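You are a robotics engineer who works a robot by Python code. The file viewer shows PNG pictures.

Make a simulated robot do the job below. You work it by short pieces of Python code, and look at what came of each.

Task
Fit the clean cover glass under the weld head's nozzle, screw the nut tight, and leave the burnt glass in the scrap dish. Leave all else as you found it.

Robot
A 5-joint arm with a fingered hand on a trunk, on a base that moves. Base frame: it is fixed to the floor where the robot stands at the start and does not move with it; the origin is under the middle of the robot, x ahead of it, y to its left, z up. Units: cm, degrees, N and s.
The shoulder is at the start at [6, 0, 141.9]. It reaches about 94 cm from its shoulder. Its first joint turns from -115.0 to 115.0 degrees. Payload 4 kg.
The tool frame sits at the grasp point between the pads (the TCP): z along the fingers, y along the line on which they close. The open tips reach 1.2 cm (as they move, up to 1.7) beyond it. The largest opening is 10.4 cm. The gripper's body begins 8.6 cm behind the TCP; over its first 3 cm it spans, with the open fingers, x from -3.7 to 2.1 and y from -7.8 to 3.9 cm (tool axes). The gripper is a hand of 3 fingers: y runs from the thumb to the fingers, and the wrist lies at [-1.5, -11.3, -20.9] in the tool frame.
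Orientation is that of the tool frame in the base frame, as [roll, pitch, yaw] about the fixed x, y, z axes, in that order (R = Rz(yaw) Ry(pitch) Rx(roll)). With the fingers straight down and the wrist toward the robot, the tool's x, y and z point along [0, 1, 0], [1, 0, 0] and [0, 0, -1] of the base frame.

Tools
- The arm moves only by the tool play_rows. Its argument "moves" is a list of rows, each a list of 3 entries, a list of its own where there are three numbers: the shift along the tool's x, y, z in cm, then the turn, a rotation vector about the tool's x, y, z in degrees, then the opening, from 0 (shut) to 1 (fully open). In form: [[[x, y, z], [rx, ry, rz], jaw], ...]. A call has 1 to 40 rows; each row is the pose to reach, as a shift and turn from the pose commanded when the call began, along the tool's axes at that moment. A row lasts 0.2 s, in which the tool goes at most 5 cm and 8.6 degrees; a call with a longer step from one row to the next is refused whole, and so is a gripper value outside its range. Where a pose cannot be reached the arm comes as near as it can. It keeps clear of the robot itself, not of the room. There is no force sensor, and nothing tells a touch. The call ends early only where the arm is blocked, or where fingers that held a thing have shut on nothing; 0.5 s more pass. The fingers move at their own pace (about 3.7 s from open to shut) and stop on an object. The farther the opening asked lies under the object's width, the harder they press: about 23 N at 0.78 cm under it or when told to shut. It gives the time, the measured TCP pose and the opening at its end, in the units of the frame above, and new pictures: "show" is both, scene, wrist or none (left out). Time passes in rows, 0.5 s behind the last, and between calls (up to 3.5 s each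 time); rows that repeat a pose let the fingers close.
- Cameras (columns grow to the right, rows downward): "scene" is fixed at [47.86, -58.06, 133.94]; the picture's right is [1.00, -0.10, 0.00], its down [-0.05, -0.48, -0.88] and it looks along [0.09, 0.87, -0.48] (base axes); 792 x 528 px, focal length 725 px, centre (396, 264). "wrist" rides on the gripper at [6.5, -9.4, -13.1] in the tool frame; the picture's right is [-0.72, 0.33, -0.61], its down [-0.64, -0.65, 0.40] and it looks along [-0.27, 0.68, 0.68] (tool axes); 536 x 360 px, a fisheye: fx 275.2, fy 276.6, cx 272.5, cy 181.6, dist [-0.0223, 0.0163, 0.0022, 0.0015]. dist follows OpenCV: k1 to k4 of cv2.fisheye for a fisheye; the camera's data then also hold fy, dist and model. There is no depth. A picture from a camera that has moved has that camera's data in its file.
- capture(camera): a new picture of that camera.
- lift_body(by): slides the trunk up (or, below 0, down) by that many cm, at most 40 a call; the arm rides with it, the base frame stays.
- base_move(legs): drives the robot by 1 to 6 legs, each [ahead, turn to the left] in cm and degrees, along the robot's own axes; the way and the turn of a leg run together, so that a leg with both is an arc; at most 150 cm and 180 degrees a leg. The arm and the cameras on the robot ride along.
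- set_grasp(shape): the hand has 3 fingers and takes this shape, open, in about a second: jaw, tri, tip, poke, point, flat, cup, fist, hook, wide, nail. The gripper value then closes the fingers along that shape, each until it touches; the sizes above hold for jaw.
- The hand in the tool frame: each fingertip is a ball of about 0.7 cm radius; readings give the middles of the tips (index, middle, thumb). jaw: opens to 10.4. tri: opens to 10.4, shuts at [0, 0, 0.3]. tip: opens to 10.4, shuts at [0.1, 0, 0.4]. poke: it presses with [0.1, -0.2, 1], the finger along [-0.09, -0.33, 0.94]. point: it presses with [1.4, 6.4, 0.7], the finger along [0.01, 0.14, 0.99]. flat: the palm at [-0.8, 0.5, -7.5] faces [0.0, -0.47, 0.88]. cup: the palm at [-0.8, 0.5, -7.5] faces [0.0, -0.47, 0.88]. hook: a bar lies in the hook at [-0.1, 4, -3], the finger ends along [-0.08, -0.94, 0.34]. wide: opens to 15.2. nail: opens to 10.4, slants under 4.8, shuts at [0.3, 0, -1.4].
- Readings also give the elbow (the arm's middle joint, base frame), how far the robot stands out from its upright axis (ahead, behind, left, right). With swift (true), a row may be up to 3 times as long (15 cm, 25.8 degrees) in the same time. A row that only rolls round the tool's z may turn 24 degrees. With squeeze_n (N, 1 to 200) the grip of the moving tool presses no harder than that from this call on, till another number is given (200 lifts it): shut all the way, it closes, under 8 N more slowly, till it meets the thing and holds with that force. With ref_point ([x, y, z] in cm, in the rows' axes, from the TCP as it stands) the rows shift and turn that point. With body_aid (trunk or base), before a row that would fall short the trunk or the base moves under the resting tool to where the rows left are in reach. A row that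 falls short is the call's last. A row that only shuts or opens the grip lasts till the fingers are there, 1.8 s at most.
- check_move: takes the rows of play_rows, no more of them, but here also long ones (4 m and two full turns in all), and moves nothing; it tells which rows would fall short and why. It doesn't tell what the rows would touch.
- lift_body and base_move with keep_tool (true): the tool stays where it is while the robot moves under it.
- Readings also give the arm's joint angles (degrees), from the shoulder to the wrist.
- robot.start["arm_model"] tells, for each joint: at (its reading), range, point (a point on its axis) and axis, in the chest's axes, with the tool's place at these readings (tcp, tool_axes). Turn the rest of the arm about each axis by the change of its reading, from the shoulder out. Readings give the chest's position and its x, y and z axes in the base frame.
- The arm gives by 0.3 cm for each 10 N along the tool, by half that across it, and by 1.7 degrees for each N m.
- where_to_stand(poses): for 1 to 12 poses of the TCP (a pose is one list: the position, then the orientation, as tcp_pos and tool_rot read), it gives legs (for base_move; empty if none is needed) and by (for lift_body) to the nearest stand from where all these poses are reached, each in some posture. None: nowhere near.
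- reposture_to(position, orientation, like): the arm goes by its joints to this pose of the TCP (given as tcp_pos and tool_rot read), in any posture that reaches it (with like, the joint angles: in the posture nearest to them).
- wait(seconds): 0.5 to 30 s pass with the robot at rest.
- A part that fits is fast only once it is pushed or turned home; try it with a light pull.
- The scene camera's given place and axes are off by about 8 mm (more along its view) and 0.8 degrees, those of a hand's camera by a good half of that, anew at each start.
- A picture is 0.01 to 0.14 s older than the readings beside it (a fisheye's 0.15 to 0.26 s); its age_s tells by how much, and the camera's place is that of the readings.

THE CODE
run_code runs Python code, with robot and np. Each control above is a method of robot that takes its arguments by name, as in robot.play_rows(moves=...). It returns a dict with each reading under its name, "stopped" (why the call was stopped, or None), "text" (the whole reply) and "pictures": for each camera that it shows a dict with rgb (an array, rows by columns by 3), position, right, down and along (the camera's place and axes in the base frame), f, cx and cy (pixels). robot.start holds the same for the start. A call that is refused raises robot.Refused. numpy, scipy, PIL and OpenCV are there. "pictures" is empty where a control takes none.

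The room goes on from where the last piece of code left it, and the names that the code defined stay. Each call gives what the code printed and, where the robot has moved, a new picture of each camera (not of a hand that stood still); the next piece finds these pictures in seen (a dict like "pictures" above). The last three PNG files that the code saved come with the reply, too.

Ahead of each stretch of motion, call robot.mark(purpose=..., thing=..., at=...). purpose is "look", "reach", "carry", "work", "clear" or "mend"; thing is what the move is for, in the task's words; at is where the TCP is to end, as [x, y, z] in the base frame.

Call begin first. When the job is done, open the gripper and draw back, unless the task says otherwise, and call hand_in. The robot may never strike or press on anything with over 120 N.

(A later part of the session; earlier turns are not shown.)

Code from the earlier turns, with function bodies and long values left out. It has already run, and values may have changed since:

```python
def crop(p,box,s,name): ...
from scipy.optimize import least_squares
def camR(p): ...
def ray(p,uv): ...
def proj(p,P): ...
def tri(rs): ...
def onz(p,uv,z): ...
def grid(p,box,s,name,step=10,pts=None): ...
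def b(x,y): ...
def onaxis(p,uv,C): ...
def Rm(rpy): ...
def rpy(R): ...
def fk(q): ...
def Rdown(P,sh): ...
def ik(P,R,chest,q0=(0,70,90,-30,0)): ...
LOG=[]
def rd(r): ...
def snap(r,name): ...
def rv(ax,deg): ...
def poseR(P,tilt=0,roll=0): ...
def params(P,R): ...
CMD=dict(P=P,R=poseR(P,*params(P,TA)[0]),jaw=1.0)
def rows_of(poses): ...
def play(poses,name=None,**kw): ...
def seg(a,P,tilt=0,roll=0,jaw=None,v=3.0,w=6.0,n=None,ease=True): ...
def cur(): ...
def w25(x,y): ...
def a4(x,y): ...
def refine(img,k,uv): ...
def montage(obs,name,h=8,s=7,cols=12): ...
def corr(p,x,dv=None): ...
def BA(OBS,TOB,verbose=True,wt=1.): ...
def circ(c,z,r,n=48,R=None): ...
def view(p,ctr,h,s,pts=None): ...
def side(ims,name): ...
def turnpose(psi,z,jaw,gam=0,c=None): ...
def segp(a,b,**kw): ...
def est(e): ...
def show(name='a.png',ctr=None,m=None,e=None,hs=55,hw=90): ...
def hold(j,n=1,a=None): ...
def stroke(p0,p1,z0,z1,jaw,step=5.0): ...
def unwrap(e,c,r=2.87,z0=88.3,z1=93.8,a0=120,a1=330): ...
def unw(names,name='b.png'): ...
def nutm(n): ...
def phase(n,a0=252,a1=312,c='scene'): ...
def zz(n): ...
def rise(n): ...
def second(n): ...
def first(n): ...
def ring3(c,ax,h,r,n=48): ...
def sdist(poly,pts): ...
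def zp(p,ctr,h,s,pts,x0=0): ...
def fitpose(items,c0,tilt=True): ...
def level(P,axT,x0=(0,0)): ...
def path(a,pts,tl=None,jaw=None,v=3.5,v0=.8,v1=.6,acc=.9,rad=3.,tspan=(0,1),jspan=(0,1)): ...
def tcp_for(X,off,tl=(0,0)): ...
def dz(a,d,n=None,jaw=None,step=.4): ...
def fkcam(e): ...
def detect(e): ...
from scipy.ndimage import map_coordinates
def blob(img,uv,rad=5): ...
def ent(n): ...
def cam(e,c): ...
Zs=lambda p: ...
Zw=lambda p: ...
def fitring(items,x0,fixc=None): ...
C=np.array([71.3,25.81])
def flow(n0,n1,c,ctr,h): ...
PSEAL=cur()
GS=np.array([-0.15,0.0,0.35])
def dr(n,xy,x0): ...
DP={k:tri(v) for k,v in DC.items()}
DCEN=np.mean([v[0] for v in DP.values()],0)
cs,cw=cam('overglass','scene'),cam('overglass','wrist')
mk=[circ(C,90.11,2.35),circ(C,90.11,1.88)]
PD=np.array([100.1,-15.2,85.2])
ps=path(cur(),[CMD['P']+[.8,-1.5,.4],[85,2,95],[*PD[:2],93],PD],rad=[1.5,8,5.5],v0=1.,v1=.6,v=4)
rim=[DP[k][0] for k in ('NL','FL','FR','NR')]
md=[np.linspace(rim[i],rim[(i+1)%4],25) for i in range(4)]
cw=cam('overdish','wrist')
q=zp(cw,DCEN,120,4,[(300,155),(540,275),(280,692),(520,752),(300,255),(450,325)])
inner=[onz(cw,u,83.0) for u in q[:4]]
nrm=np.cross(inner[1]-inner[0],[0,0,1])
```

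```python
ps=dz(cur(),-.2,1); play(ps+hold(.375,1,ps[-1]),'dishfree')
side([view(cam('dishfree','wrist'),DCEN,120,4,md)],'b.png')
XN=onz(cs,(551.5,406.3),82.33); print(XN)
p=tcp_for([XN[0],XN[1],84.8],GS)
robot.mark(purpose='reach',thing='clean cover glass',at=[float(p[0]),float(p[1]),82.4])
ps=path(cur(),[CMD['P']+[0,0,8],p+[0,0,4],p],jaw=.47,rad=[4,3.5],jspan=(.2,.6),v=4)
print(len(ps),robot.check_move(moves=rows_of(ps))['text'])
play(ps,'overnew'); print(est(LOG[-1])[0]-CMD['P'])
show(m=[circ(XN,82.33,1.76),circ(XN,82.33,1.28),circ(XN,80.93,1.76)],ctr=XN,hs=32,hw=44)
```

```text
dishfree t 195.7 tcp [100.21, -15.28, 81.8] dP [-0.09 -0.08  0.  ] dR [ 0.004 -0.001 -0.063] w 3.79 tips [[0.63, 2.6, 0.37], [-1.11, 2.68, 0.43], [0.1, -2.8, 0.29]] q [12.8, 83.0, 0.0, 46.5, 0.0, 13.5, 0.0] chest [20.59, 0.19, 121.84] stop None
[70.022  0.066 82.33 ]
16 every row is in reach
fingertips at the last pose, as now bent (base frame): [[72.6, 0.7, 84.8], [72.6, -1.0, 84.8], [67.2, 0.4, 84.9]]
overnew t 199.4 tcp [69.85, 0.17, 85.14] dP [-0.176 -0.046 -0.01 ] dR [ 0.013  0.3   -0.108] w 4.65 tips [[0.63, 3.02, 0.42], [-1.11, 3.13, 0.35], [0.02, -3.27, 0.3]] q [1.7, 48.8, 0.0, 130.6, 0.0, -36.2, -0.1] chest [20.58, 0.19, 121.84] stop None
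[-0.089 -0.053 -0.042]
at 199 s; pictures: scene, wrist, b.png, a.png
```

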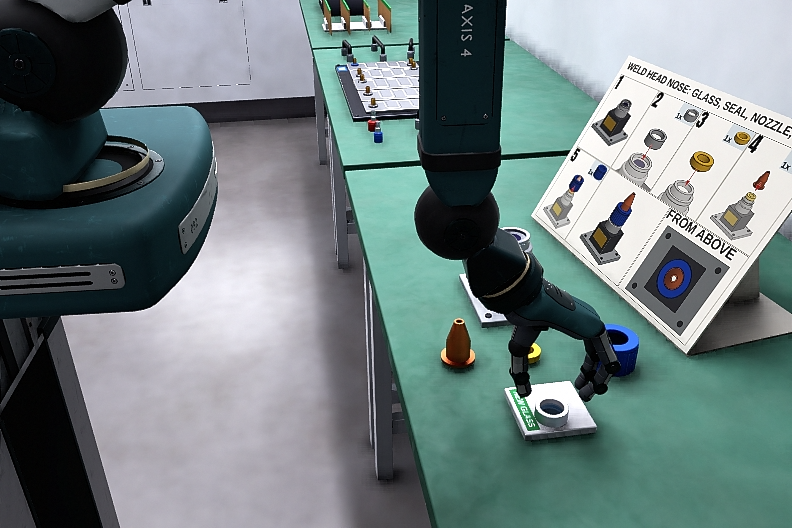

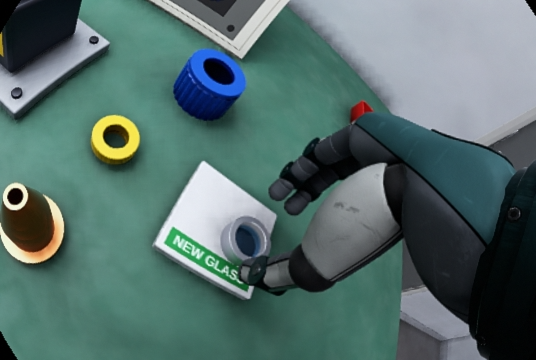

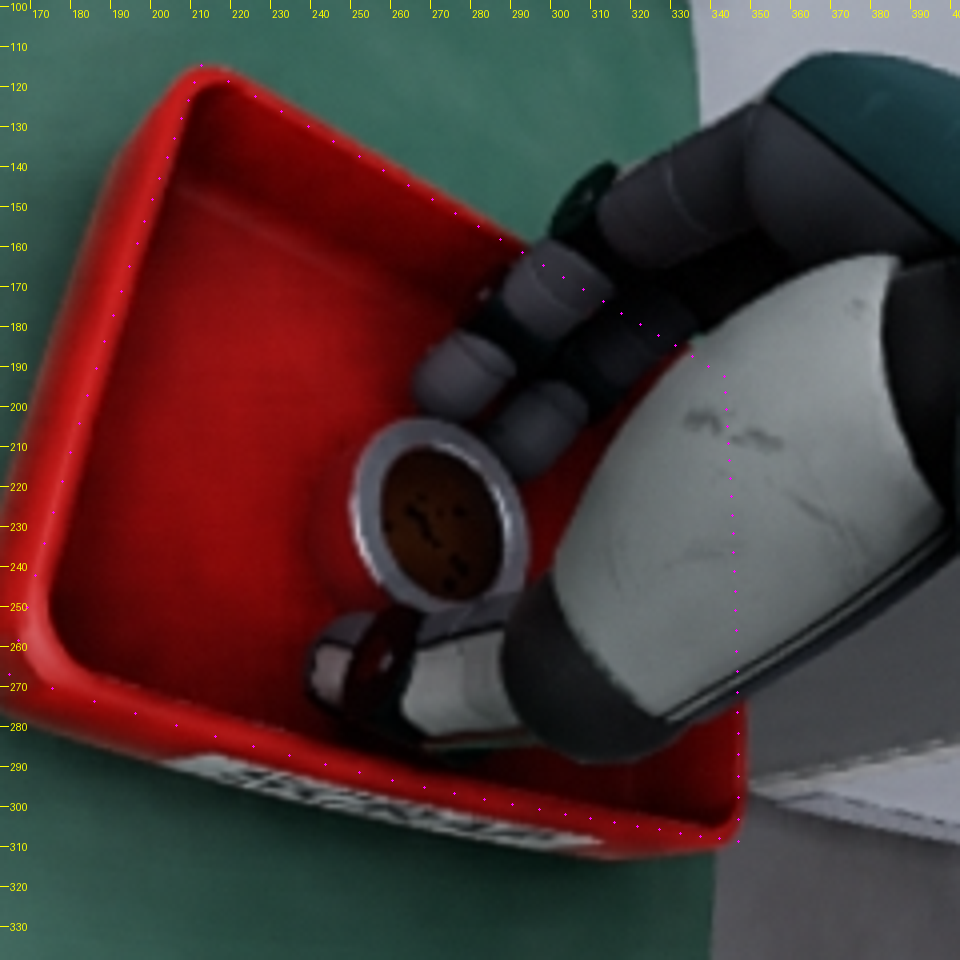

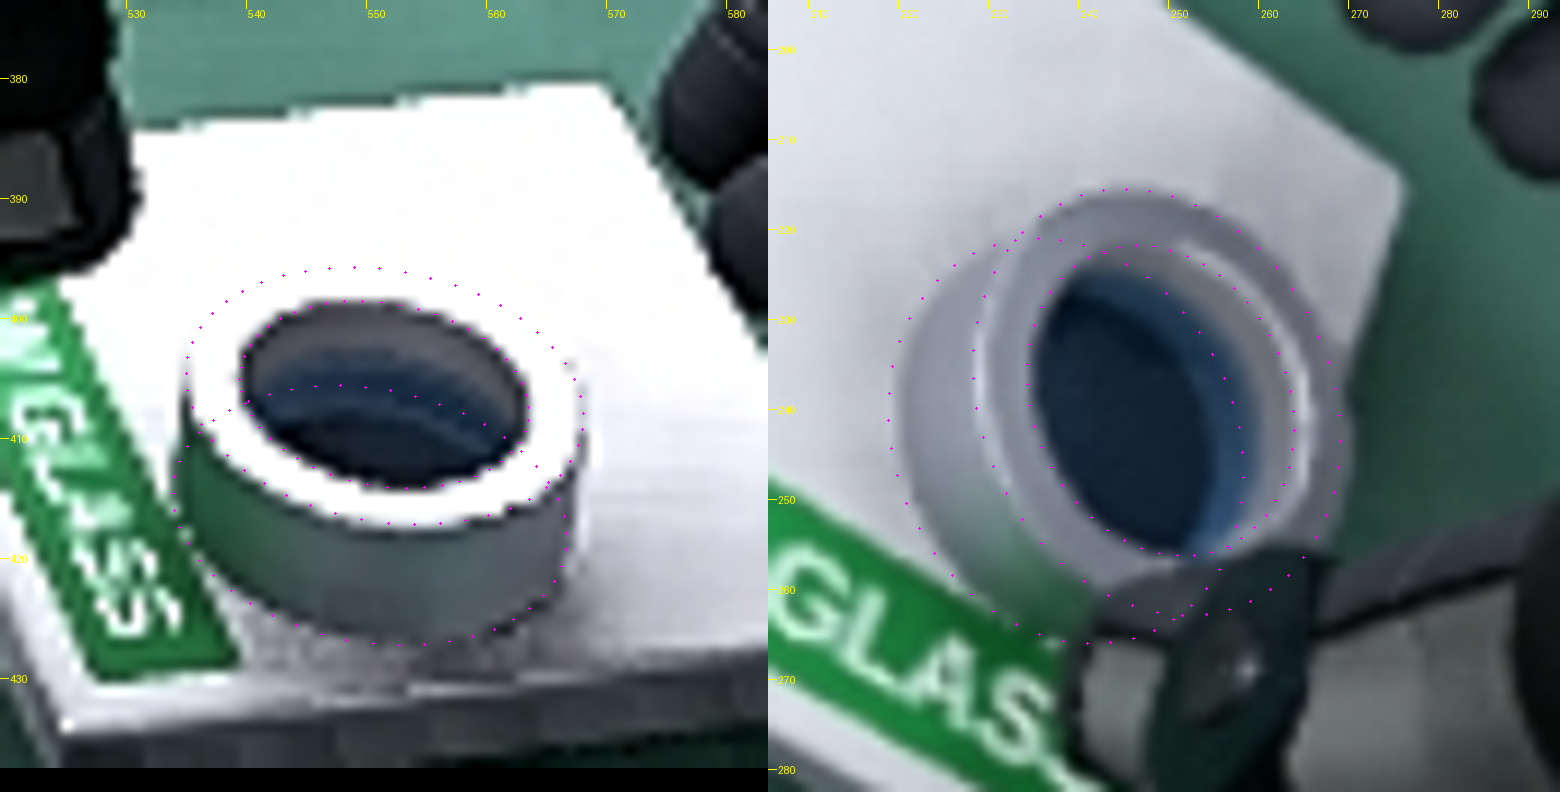

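```python
TL=(2.0,0)
GS=np.array([-0.17,0.0,0.35])
p=tcp_for([XN[0]+.03+.07,XN[1]-.03+.04,82.03],GS,TL)
play(path(cur(),[p],tl=TL,v=.9,v1=.4),'atnew')
play(hold(0.15,2),'newgrip',squeeze_n=6)
mg=[circ(XN,82.33,1.76),circ(XN,82.33,1.28),circ(XN,80.93,1.76)]
show('b.png',m=mg,ctr=XN,hs=32,hw=44)
if 2.3<LOG[-1]['gripper_width']<3.3:
    p=tcp_for([*C,92.6],GS,TL)
    robot.mark(purpose='carry',thing='clean cover glass',at=[float(p[0]),float(p[1]),91.2])
    ps=path(cur(),[CMD['P']+[0,0,13],p+[0,0,3],p],rad=[7,2.8],v0=.45,v1=.5)
    play(ps,'overseat'); print(est(LOG[-1])[0]-CMD['P'])
    t=CMD['P']+CMD['R']@[-.17,0,.05]
    show(m=[circ(t,t[2],1.76),circ(t,t[2],1.28),circ(t,t[2]-1.4,1.76)]+mk,ctr=[*C,91.5],hs=27,hw=40)
```

```text
atnew t 200.8 tcp [70.03, 0.23, 82.57] dP [-0.084 -0.017  0.19 ] dR [-0.097  0.103 -0.045] w 4.65 tips [[0.63, 3.02, 0.42], [-1.11, 3.13, 0.35], [0.02, -3.27, 0.3]] q [1.6, 54.5, 0.0, 128.8, 0.0, -42.1, -0.1] chest [20.59, 0.19, 121.84] stop None
newgrip t 202.0 tcp [70.03, 0.24, 82.54] dP [-0.084 -0.007  0.16 ] dR [-0.097  0.103 -0.045] w 2.96 tips [[0.6, 2.13, 0.45], [-1.1, 2.16, 0.45], [0.02, -2.31, 0.28]] q [1.6, 54.5, 0.0, 128.8, 0.0, -42.1, -0.1] chest [20.59, 0.19, 121.84] stop None
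overseat t 205.8 tcp [71.23, 25.99, 92.96] dP [0.022 0.037 0.01 ] dR [ 0.    -0.    -0.101] w 2.99 tips [[0.6, 2.13, 0.45], [-0.99, 2.21, 0.35], [0.02, -2.31, 0.28]] q [-28.6, 39.5, 0.0, 121.5, 0.0, -20.0, 0.1] chest [20.59, 0.2, 121.84] stop None
[-0.018  0.027  0.012]
at 206 s; pictures: scene, wrist, b.png, a.png
```

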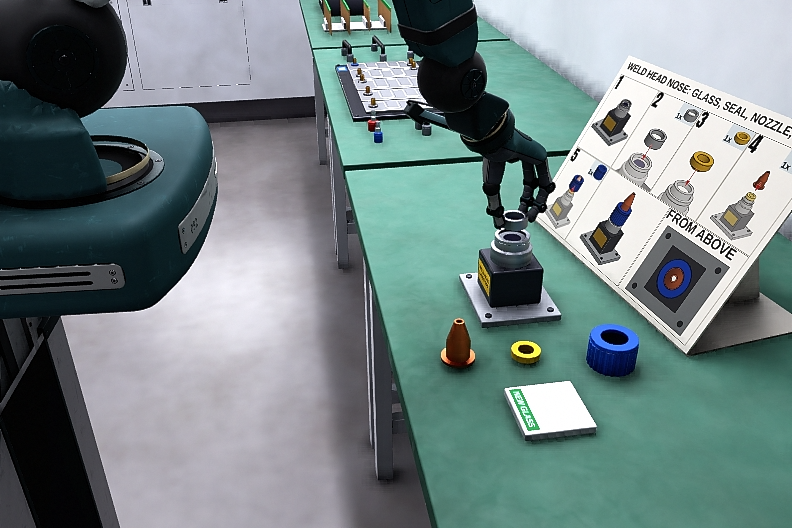

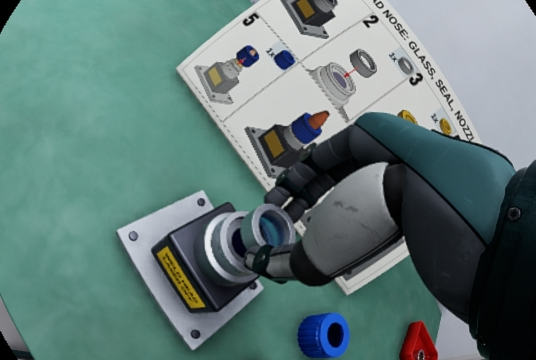

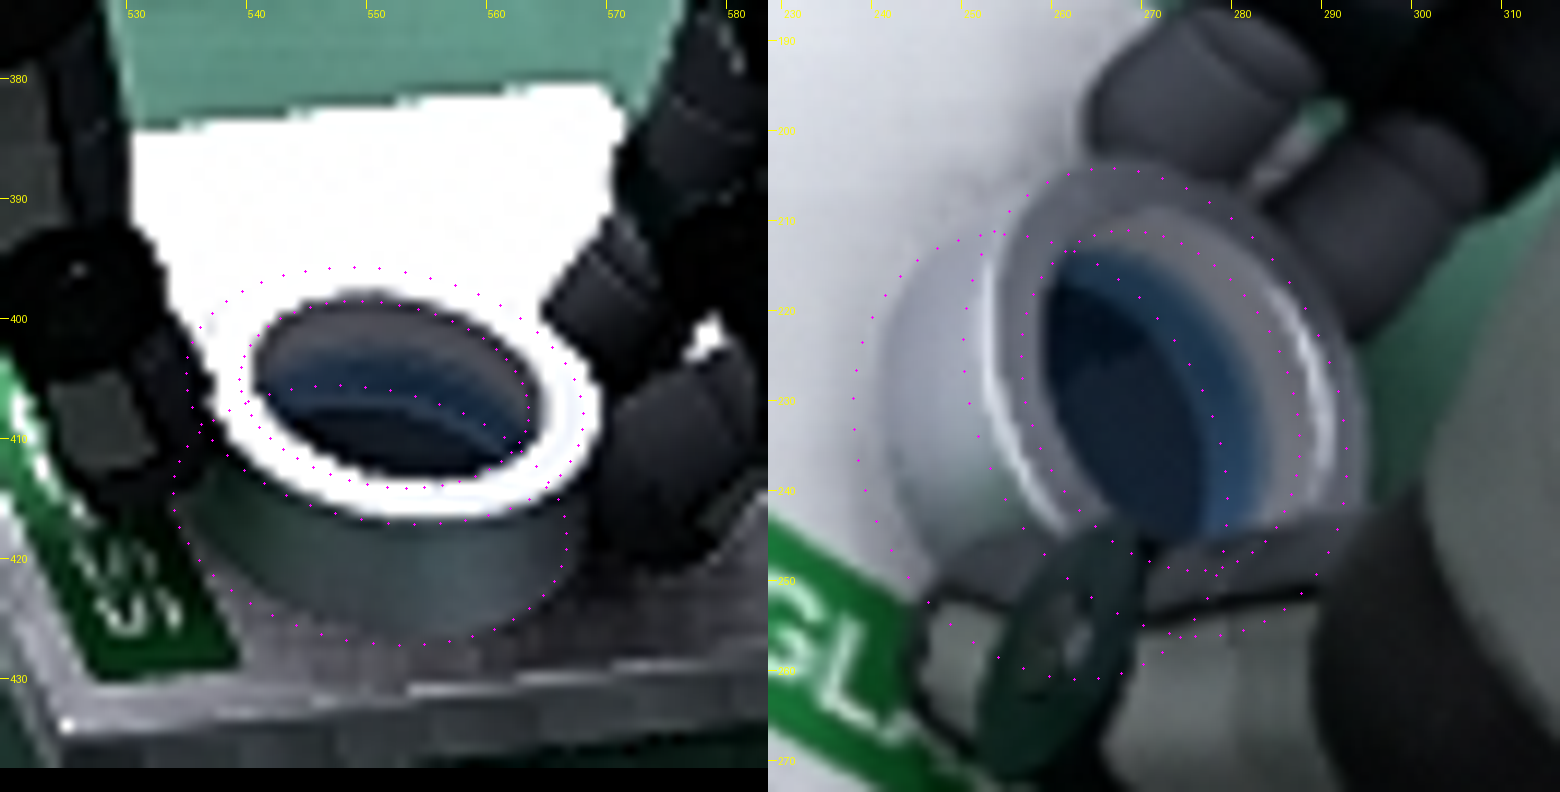

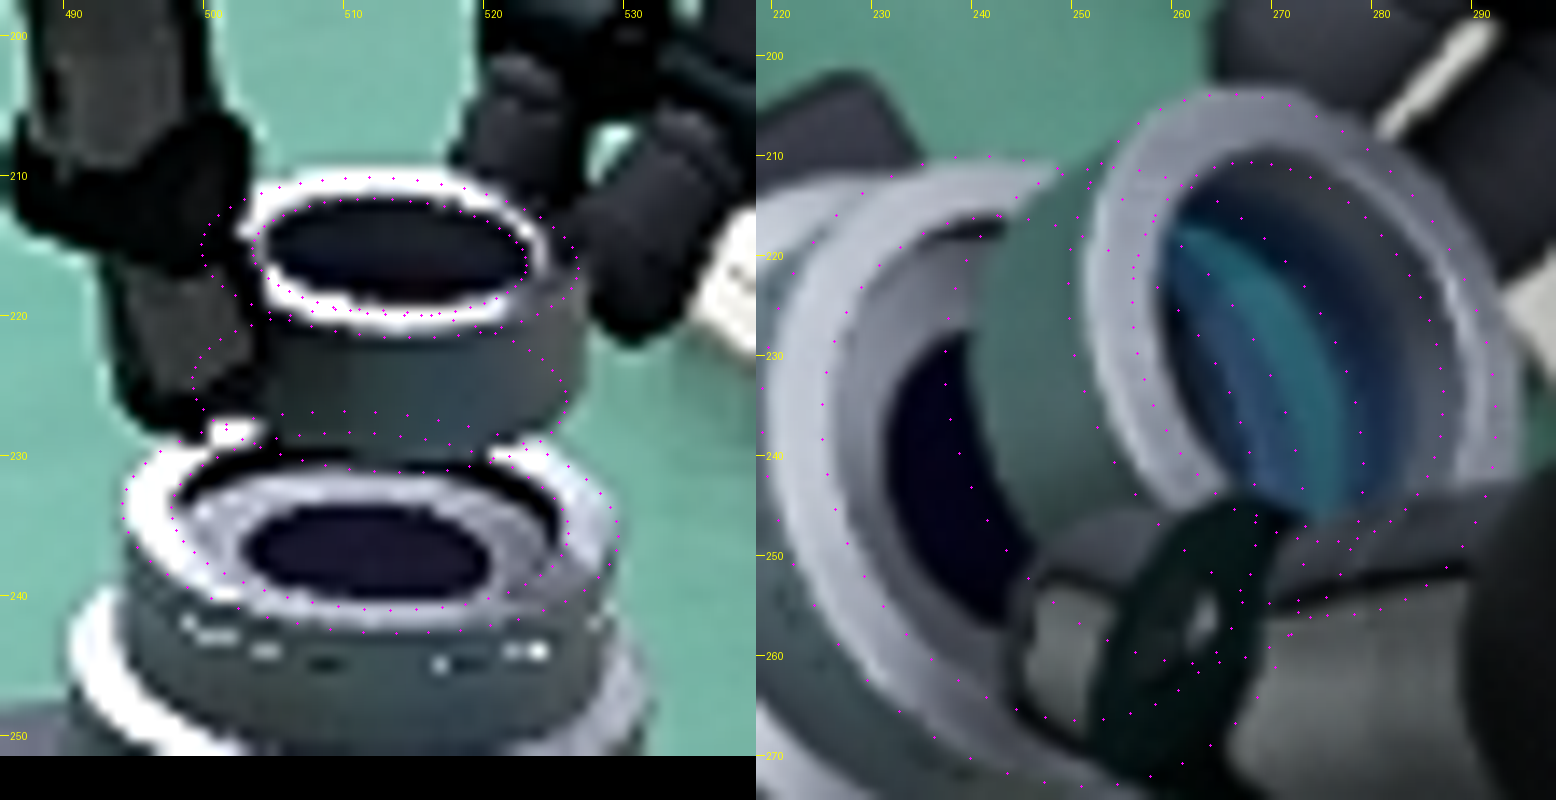

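```python
def snapedge(p,ring,pts,w=1.3):
    Q=proj(p,ring); out=[]; im=p['rgb'].astype(float); s=np.arange(-w-1,w+1.01,.1)
    for u in pts:
        i=np.linalg.norm(Q-u,axis=1).argmin(); t=Q[(i+1)%len(Q)]-Q[i-1]; n=np.array([t[1],-t[0]])/np.linalg.norm(t); t/=np.linalg.norm(t)
        pr=np.mean([[map_coordinates(im[:,:,c],[(u+k*t)[1]+s*n[1],(u+k*t)[0]+s*n[0]],order=1) for c in range(3)] for k in (-1,-.5,0,.5,1)],0)
        g=np.linalg.norm(pr[:,10:]-pr[:,:-10],axis=0); ss=s[5:-5]; g=g*(abs(ss)<=w+.3); k=g>.75*g.max(); k&=abs(ss-ss[g.argmax()])<.8
        out.append(u+n*(ss[k]*g[k]).sum()/g[k].sum())
    return np.array(out)
def fitobj(items,c0,tilt=True,sig=.03):
    """items: (cam,h,r,pts); one radius correction per (cam, ring), held near 0"""
    x=np.r_[c0,0,0,np.zeros(len(items))]
    its=[(p,h,r,snapedge(p,ring3(c0,[0,0,1],h,r,120),pts)) for p,h,r,pts in items]
    def f(x):
        return np.concatenate([sdist(proj(p,ring3(x[:3],[x[3],x[4],1],h,r+x[5+i],120)),pts)/.3 for i,(p,h,r,pts) in enumerate(its)]+[x[5:]/sig,x[3:5]/(.1 if tilt else 1e-4)])
    r=least_squares(f,x,loss='soft_l1'); sd=np.sqrt(np.diag(np.linalg.inv(r.jac.T@r.jac)))
    print('pos',r.x[:3],'tilt deg',np.degrees(r.x[3:5]),'dr',r.x[5:],'sd',sd[:3],np.degrees(sd[3:5]),'rms',round(np.sqrt(np.mean(r.fun**2))*.3,2)); return r.x[:5]
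cs,cw=cam('overseat','scene'),cam('overseat','wrist'); ct=[*C,91.5]
Zs=lambda p:zp(cs,ct,27,14,p); Zw=lambda p:zp(cw,ct,40,10,p,756)
g=fitobj([(cs,0,1.28,Zs([(266,245),(300,210),(370,197),(450,203),(510,228),(533,260),(500,290),(420,302),(340,290)])),
(cw,0,1.28,Zw([(1158,290),(1172,200),(1215,158),(1265,148),(1330,170),(1400,235),(1450,320),(1466,400),(1455,470),(1175,390),(1215,465)])),
(cw,0,1.76,Zw([(1085,280),(1100,180),(1160,110),(1250,86),(1330,103),(1430,175),(1522,380),(1517,460),(1100,390),(1150,480)])),
(cs,0,1.76,Zs([(400,335),(330,328),(470,330),(380,166),(300,178),(450,172)])),
(cw,-1.4,1.76,Zw([(968,330),(985,250),(1030,200),(980,430),(1020,520)])),
(cs,-1.4,1.76,Zs([(400,466),(470,458),(540,432),(575,400),(260,430)]))],[71.35,25.81,92.95])
k=fitobj([(cw,0,1.86,Zw([(837,370),(855,280),(905,230),(980,214),(850,470),(890,570),(950,650),(1020,700)])),
(cs,0,1.86,Zs([(175,500),(220,455),(562,535),(520,480)])),
(cw,0,2.34,Zw([(768,380),(790,265),(860,190),(960,161),(785,510),(840,630),(930,735),(1030,783)])),
(cs,0,2.34,Zs([(123,510),(160,448),(617,525),(570,455),(400,628),(250,608),(540,605)])),
(cw,-.38,1.17,Zw([(885,440),(900,370),(950,333),(905,530),(950,595),(1000,625)])),
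(cs,-.38,1.17,Zs([(243,548),(280,515),(350,505),(430,515),(490,562),(450,593),(380,601),(290,587)]))],[*C,90.11],False)
bot=g[:3]-1.4*np.array([g[3],g[4],1]); print('bottom',bot,'offset',bot[:2]-k[:2])
show(m=[ring3(g[:3],[g[3],g[4],1],h,r) for h,r in [(0,1.28),(0,1.76),(-1.4,1.76)]]+[circ(k,k[2],1.86),circ(k,k[2],2.34),circ(k,k[2]-.38,1.17)],ctr=ct,hs=27,hw=40)
```

```text
pos [71.392 25.772 92.992] tilt deg [-0.016  0.066] dr [-0.037  0.012  0.045  0.006  0.008  0.004] sd [0.018 0.013 0.016] [0.753 0.615] rms 0.48
pos [71.287 25.798 90.16 ] tilt deg [0. 0.] dr [ 0.005 -0.011  0.001 -0.012  0.016 -0.01 ] sd [0.015 0.011 0.019] [0.006 0.006] rms 0.46
bottom [71.392 25.771 91.592] offset [ 0.105 -0.027]
at 206 s; pictures: a.png
```

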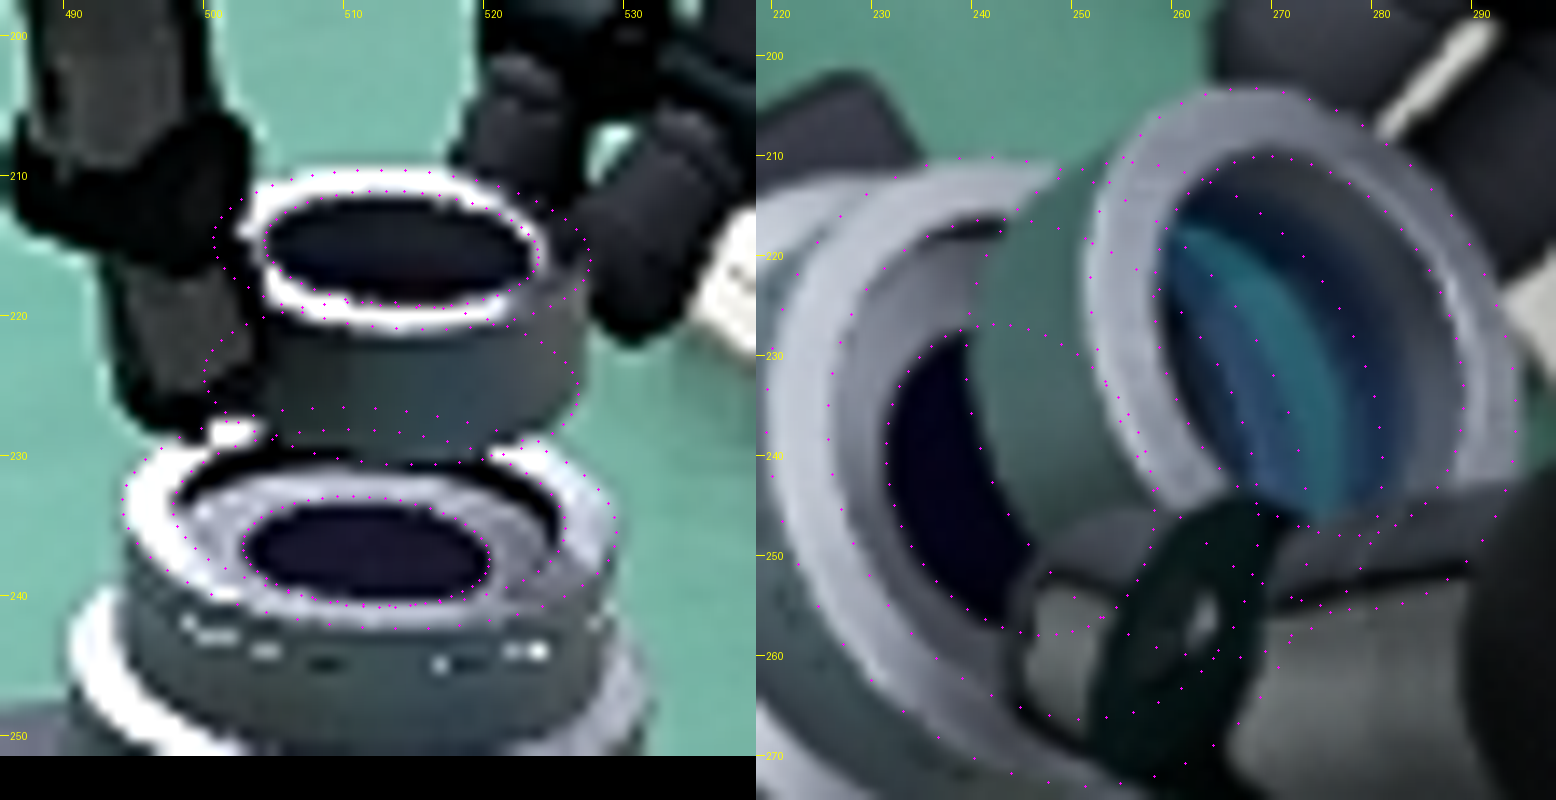

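```python
K=k[:3].copy()
def goto(d,name,n=None,jaw=None,**kw):
    a=cur(); t=params(a[0],a[1])[0]; d=np.array(d,float); n=n or max(1,int(np.ceil(np.linalg.norm(d)/.4)))
    ps=[]
    for i in range(1,n+1):
        P=a[0]+d*[min(1,2*i/n),min(1,2*i/n),i/n]; ps.append((P,poseR(P,*t),a[2] if jaw is None else jaw))
    return play(ps,name,**kw)
def arc(p,c,h,r,*rngs,step=15):
    a=np.radians(np.concatenate([np.arange(a0,a1+1,step) for a0,a1 in rngs]))
    return (p,h,r,proj(p,np.c_[c[0]+r*np.cos(a),c[1]+r*np.sin(a),np.full(len(a),c[2]+h)]))
def fitglass(n,c,bottom=True):
    cs,cw=cam(n,'scene'),cam(n,'wrist')
    for _ in range(2):
        it=[arc(cs,c,0,1.25,(-130,140)),arc(cw,c,0,1.29,(-30,190)),arc(cw,c,0,1.79,(90,190)),arc(cs,c,0,1.76,(235,290),(50,110))]
        if bottom: it+=[arc(cw,c,-1.4,1.76,(110,185))]
        x=fitobj(it,c); c=x[:3]
    return x
def fitneck(n,c=None):
    cs,cw=cam(n,'scene'),cam(n,'wrist'); c=K if c is None else c
    return fitobj([arc(cw,c,0,2.34,(80,200)),arc(cs,c,0,2.34,(225,350)),arc(cw,c,-1.53,2.78,(95,210)),arc(cs,c,-1.53,2.78,(165,350))],c,False)
print(fitneck('overseat')); print(fitglass('overseat',g[:3]))
goto([-.105,.027,-1.27],'mouth')
g2=fitglass('mouth',g[:3]+[-.105,.027,-1.27]); k2=fitneck('mouth')
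GL=[(0,1.28),(0,1.76),(-1.4,1.76)]
show(m=[ring3(g2[:3],[g2[3],g2[4],1],h,r) for h,r in GL]+[circ(K,K[2],1.86),circ(K,K[2],2.34)],ctr=[*C,91],hs=27,hw=40)
```

```text
pos [71.308 25.818 90.103] tilt deg [ 0. -0.] dr [-0.006 -0.053 -0.032 -0.008] sd [0.017 0.017 0.023] [0.006 0.006] rms 0.48
[71.308 25.818 90.103  0.    -0.   ]
pos [71.407 25.776 92.977] tilt deg [ 0.344 -0.172] dr [-0.028  0.005  0.017 -0.195 -0.034] sd [0.018 0.015 0.016] [0.722 0.705] rms 0.51
pos [71.407 25.777 92.976] tilt deg [ 0.344 -0.28 ] dr [-0.029  0.003  0.017 -0.203 -0.037] sd [0.018 0.016 0.016] [0.72  0.699] rms 0.51
[71.407 25.777 92.976  0.006 -0.005]
mouth t 206.9 tcp [71.09, 25.97, 91.52] dP [-0.013 -0.01  -0.16 ] dR [ 0.04   0.136 -0.283] w 2.99 tips [[0.6, 2.13, 0.45], [-0.99, 2.21, 0.35], [0.02, -2.31, 0.28]] q [-28.7, 41.6, 0.0, 121.0, 0.0, -21.5, 0.2] chest [20.6, 0.21, 121.84] stop None
pos [71.344 25.83  91.683] tilt deg [ 0.808 -0.314] dr [-0.036  0.015  0.035 -0.07  -0.007] sd [0.02  0.019 0.018] [0.823 0.774] rms 0.55
pos [71.373 25.854 91.654] tilt deg [ 0.044 -0.895] dr [-0.058 -0.002  0.018 -0.105 -0.012] sd [0.02  0.018 0.018] [0.804 0.883] rms 0.52
pos [71.291 25.798 90.135] tilt deg [-0.  0.] dr [ 0.004 -0.066 -0.007  0.01 ] sd [0.021 0.018 0.026] [0.006 0.006] rms 0.52
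at 207 s; pictures: scene, wrist, a.png
```

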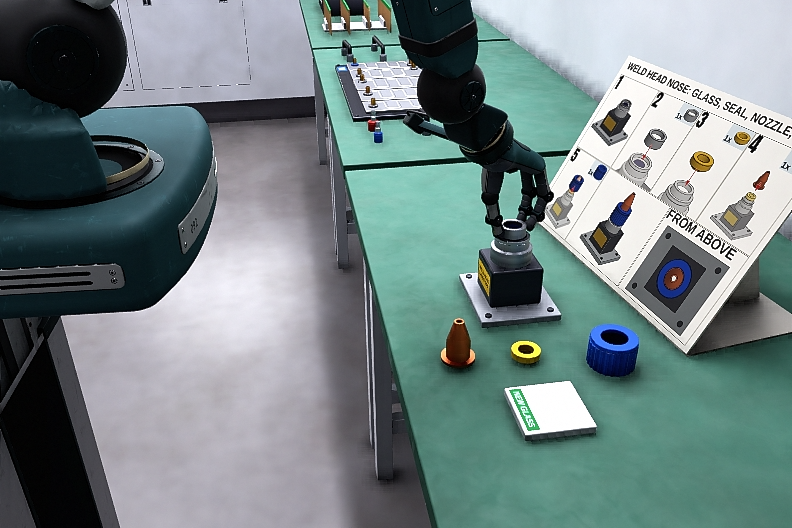

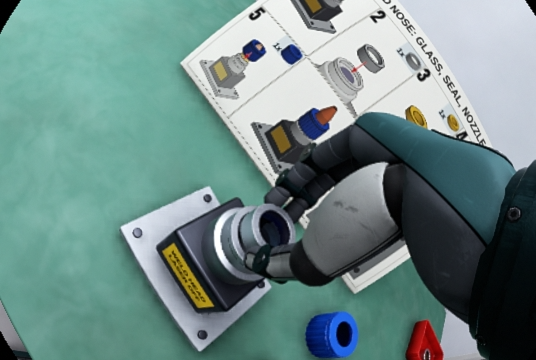

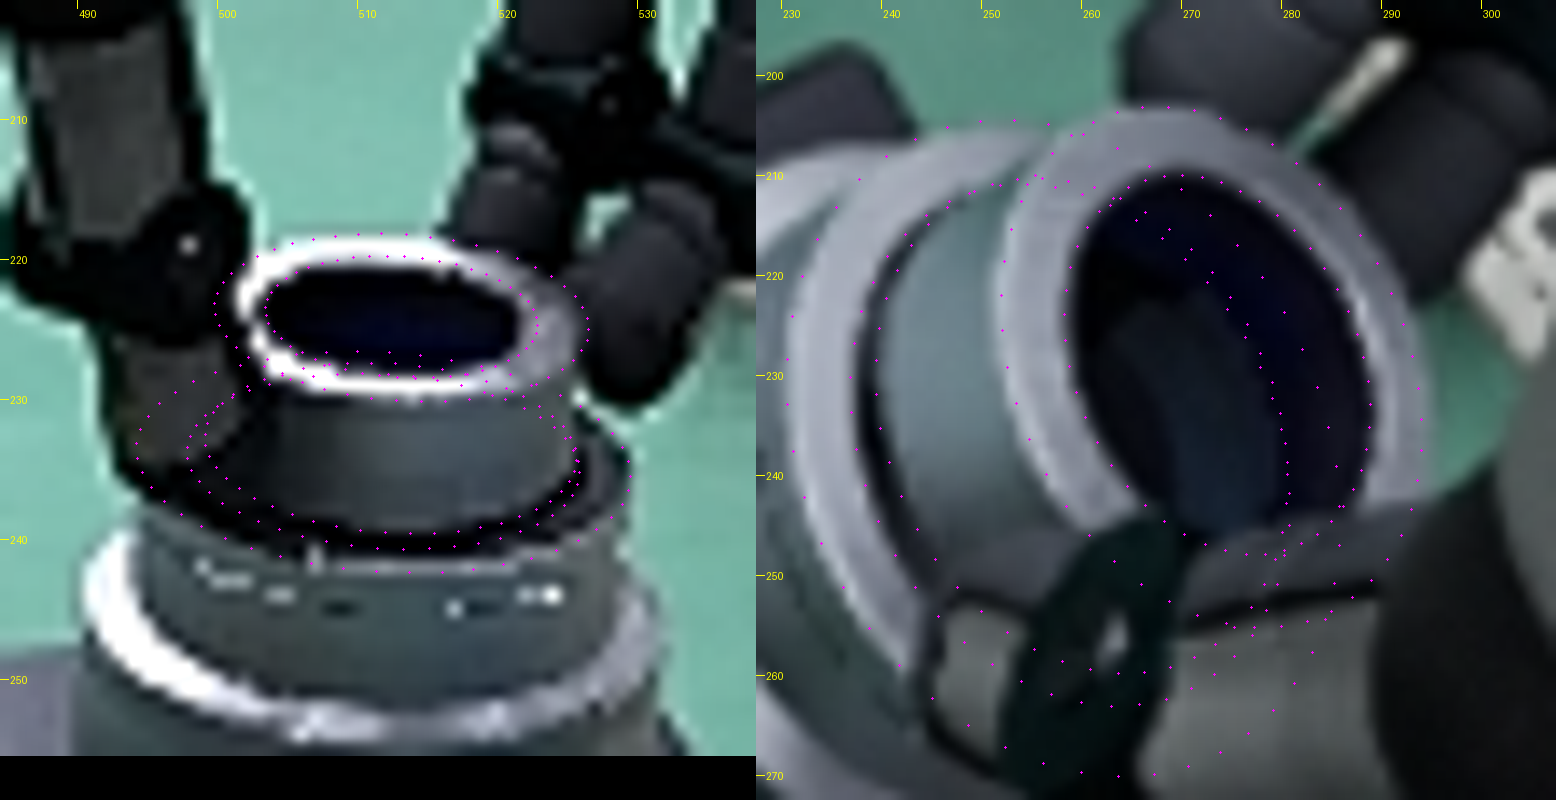

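```python
uvw=proj(cam('overseat','wrist'),g[:3])[0]
cw=cam('mouth','wrist')
print(tri([ray(cs,zp(cs,[*C,91],27,14,[(387,322)])[0]),ray(cw,uvw)]))
print(tri([ray(cs,zp(cs,[*C,91.5],27,14,[(400,250)])[0]),ray(cam('overseat','wrist'),uvw)]))
c0=cam('overseat','wrist'); gc=camR(c0).T@(g[:3]-c0['position']); print('via camera',cw['position']+camR(cw)@gc, ent('mouth')['dv'],ent('mouth')['nob'],ent('overseat')['dv'],ent('overseat')['nob'])
print(flow('overseat','mouth','scene',g[:3],11),proj(cs,g[:3]+[-.105,.027,-1.27])-proj(cs,g[:3]))
```

```text
(array([71.277, 25.837, 91.663]), [0.07, 0.07])
(array([71.385, 25.771, 92.986]), [0.01, 0.01])
via camera [71.317 25.847 91.717] [ 0.04   0.004  0.109  0.    -0.037  0.013] 3 [ 0.012 -0.05   0.029 -0.029 -0.013  0.006] 3
(array([-1.444,  8.92 ]), 0.95) [[-1.501  8.606]]
at 207 s; pictures: none, as the robot has not moved
```

```python
goto([0.005,-.015,-.6],'seated',n=3)
mg=[circ(K,91.09,1.76),circ(K,91.09,1.28),circ(K,90.13,2.34)]
show(m=mg,ctr=[*C,91],hs=27,hw=40)
print(flow('mouth','seated','scene',g2[:3],11),proj(cs,g2[:3]+[0,0,-.6])-proj(cs,g2[:3]))
```

```text
seated t 208.0 tcp [71.18, 25.95, 91.21] dP [ 0.072 -0.015  0.13 ] dR [ 0.136 -0.04  -0.166] w 3.04 tips [[0.57, 2.1, 0.4], [-0.99, 2.21, 0.35], [0.02, -2.31, 0.28]] q [-28.7, 42.2, 0.0, 120.8, 0.0, -22.1, 0.1] chest [20.56, 0.19, 121.85] stop None
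(array([-0.161,  2.333]), 0.95) [[-0.315  4.045]]
at 208 s; pictures: scene, wrist, a.png
```

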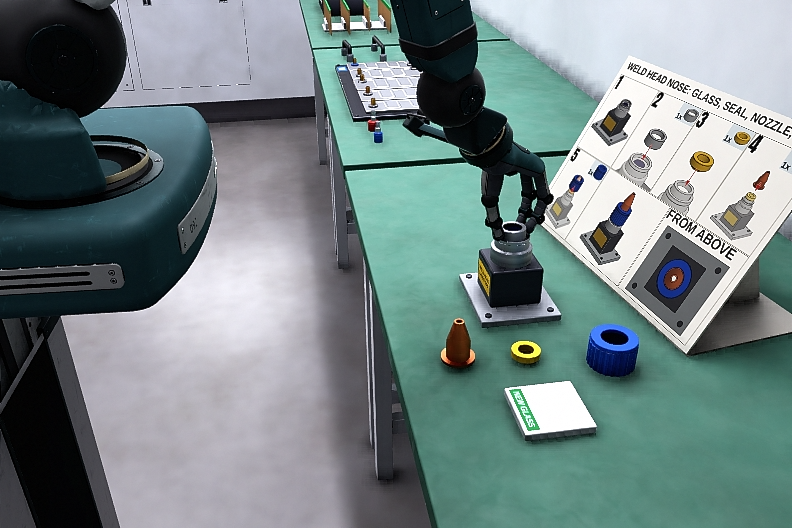

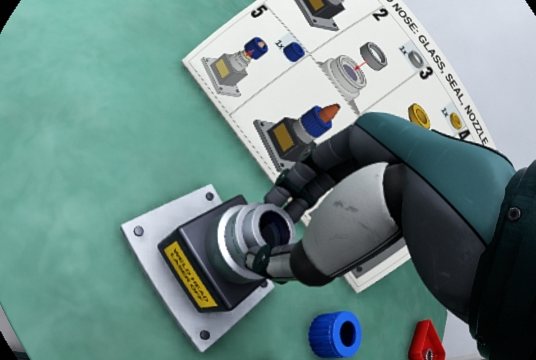

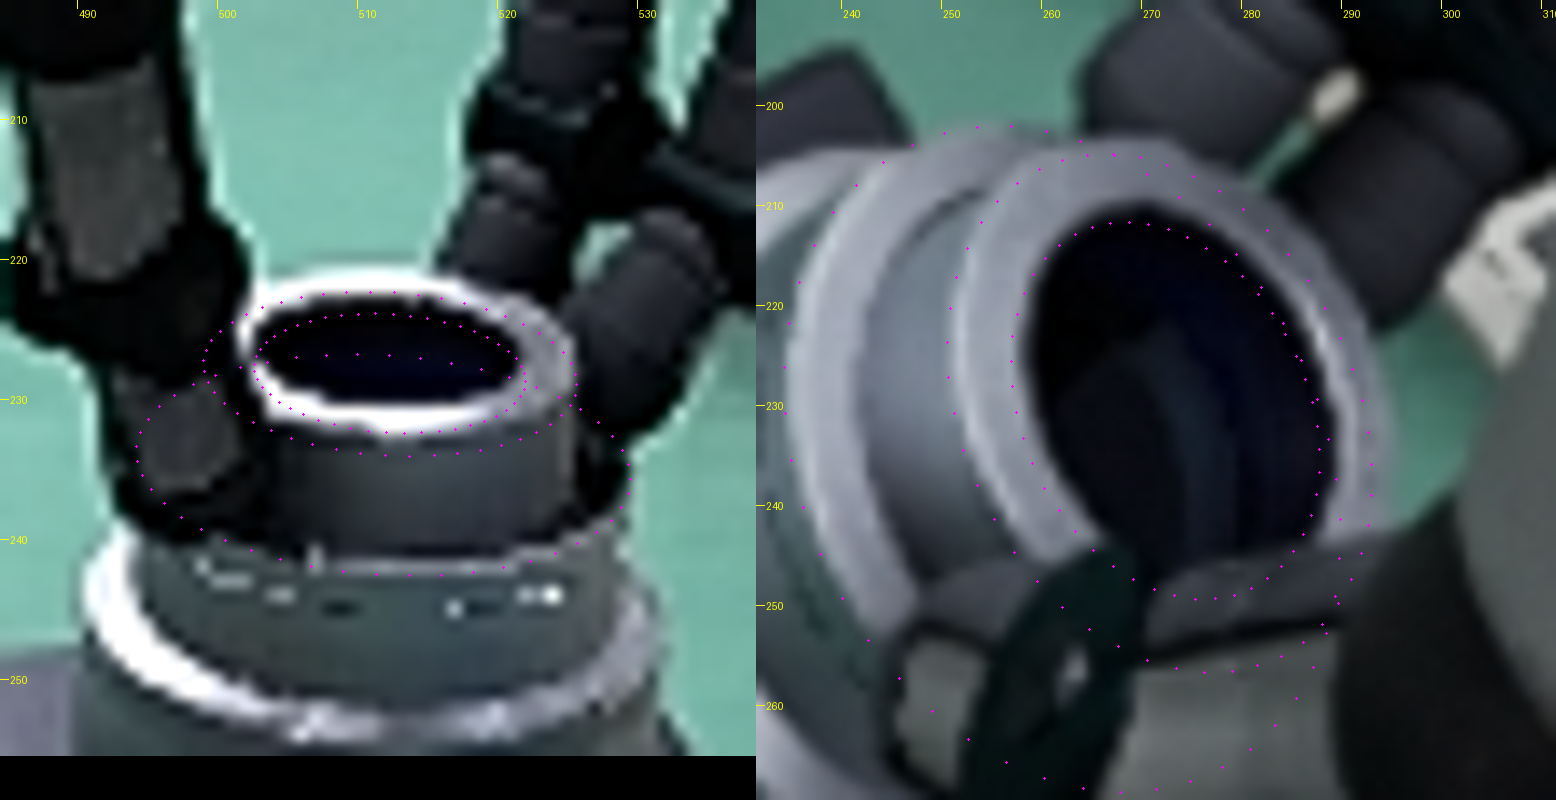

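```python
robot.mark(purpose='clear',thing='clean cover glass',at=[float(v) for v in CMD['P']+[0,0,3]])
play(dz(cur(),.15,1,jaw=.46)*2,'newfree')
show(m=mg,ctr=[*C,91],hs=27,hw=40); show('b.png',m=mg,ctr=[*C,91],hs=27,hw=40,e=ent('atglass'))
```

```text
newfree t 208.9 tcp [71.12, 26.01, 91.2] dP [ 0.012  0.045 -0.03 ] dR [ 0.088  0.048 -0.266] w 4.65 tips [[0.6, 3.04, 0.36], [-1.17, 3.25, 0.38], [-0.06, -3.25, 0.34]] q [-28.7, 42.3, 0.0, 120.8, 0.0, -22.0, 0.1] chest [20.6, 0.21, 121.83] stop None
at 209 s; pictures: scene, wrist, a.png, b.png
```

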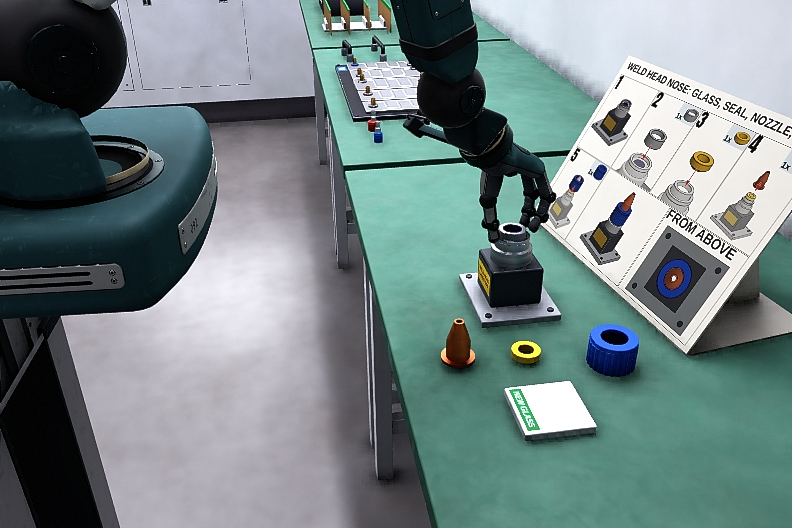

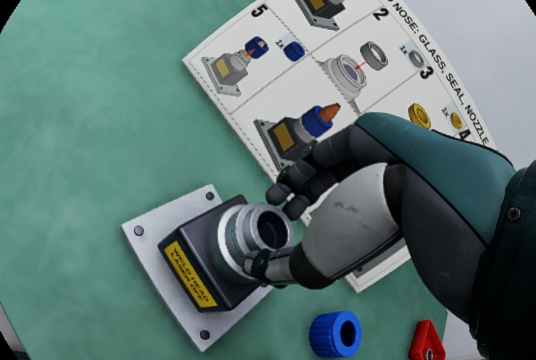

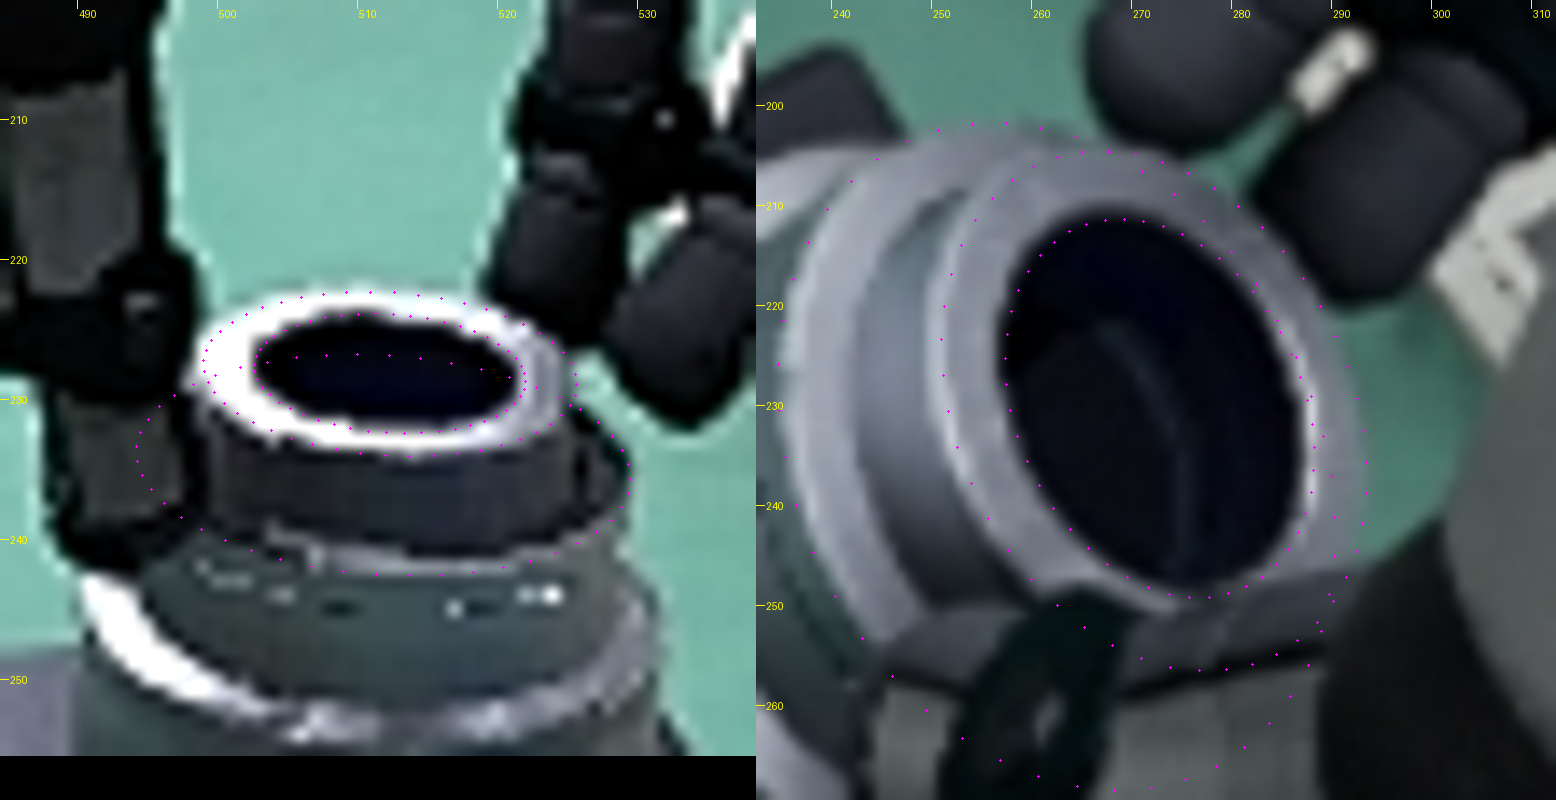

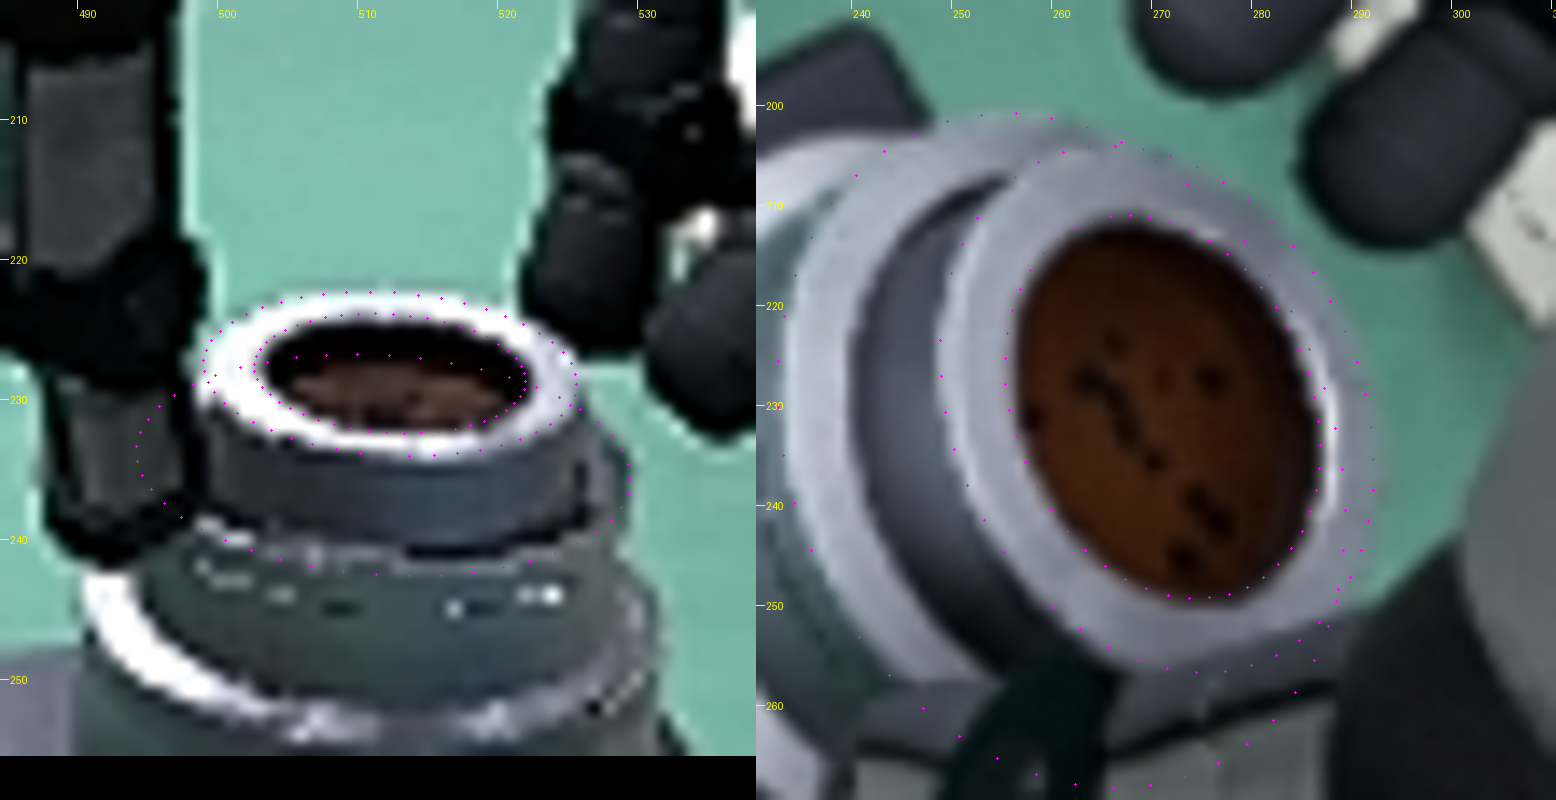

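```python
cw=cam('newfree','wrist')
KG,_=tri([ray(cs,zp(cs,[*C,91],27,14,[(387,371)])[0]),ray(cw,zp(cw,[*C,91],40,10,[(1150,393)],756)[0])]); print('glass',KG,_)
cw=cam('sealfree','wrist')
XS,_=tri([ray(cs,zp(cs,PSEAL[0],32,12,[(396,398)])[0]),ray(cw,zp(cw,PSEAL[0],50,8,[(1188,420)],768)[0])]); print('seal',XS,_)
GS=np.array([-0.2,0.03,0.35])
p=tcp_for([XS[0],XS[1],80.89],GS,TL); print(p,PSEAL[0])
robot.mark(purpose='reach',thing='seal',at=[float(v) for v in p])
ps=path(cur(),[CMD['P']+[0,0,4.2],[*p[:2],94.5],p],rad=[2.,5.5],v0=.7,v1=.4,jaw=.45)
play(ps,'atseal2'); print(est(LOG[-1])[0]-CMD['P'])
ms=[circ(XS,XS[2],1.8),circ(XS,XS[2],.96),circ(XS,XS[2]-.85,1.8)]
show(m=ms,ctr=XS,hs=32,hw=44)
```

```text
glass [71.283 25.92  91.039] [0.01, 0.01]
seal [70.322 12.11  81.287] [0.02, 0.02]
[70.233 12.294 81.239] [70.3  12.3  81.22]
atseal2 t 212.1 tcp [70.29, 12.36, 81.28] dP [0.057 0.066 0.041] dR [-0.048  0.194 -0.031] w 4.74 tips [[0.63, 3.03, 0.42], [-1.08, 3.08, 0.4], [-0.06, -3.25, 0.34]] q [-13.9, 56.8, 0.0, 124.5, 0.0, -40.2, 0.0] chest [20.58, 0.2, 121.84] stop None
[0.061 0.026 0.128]
at 212 s; pictures: scene, wrist, a.png
```

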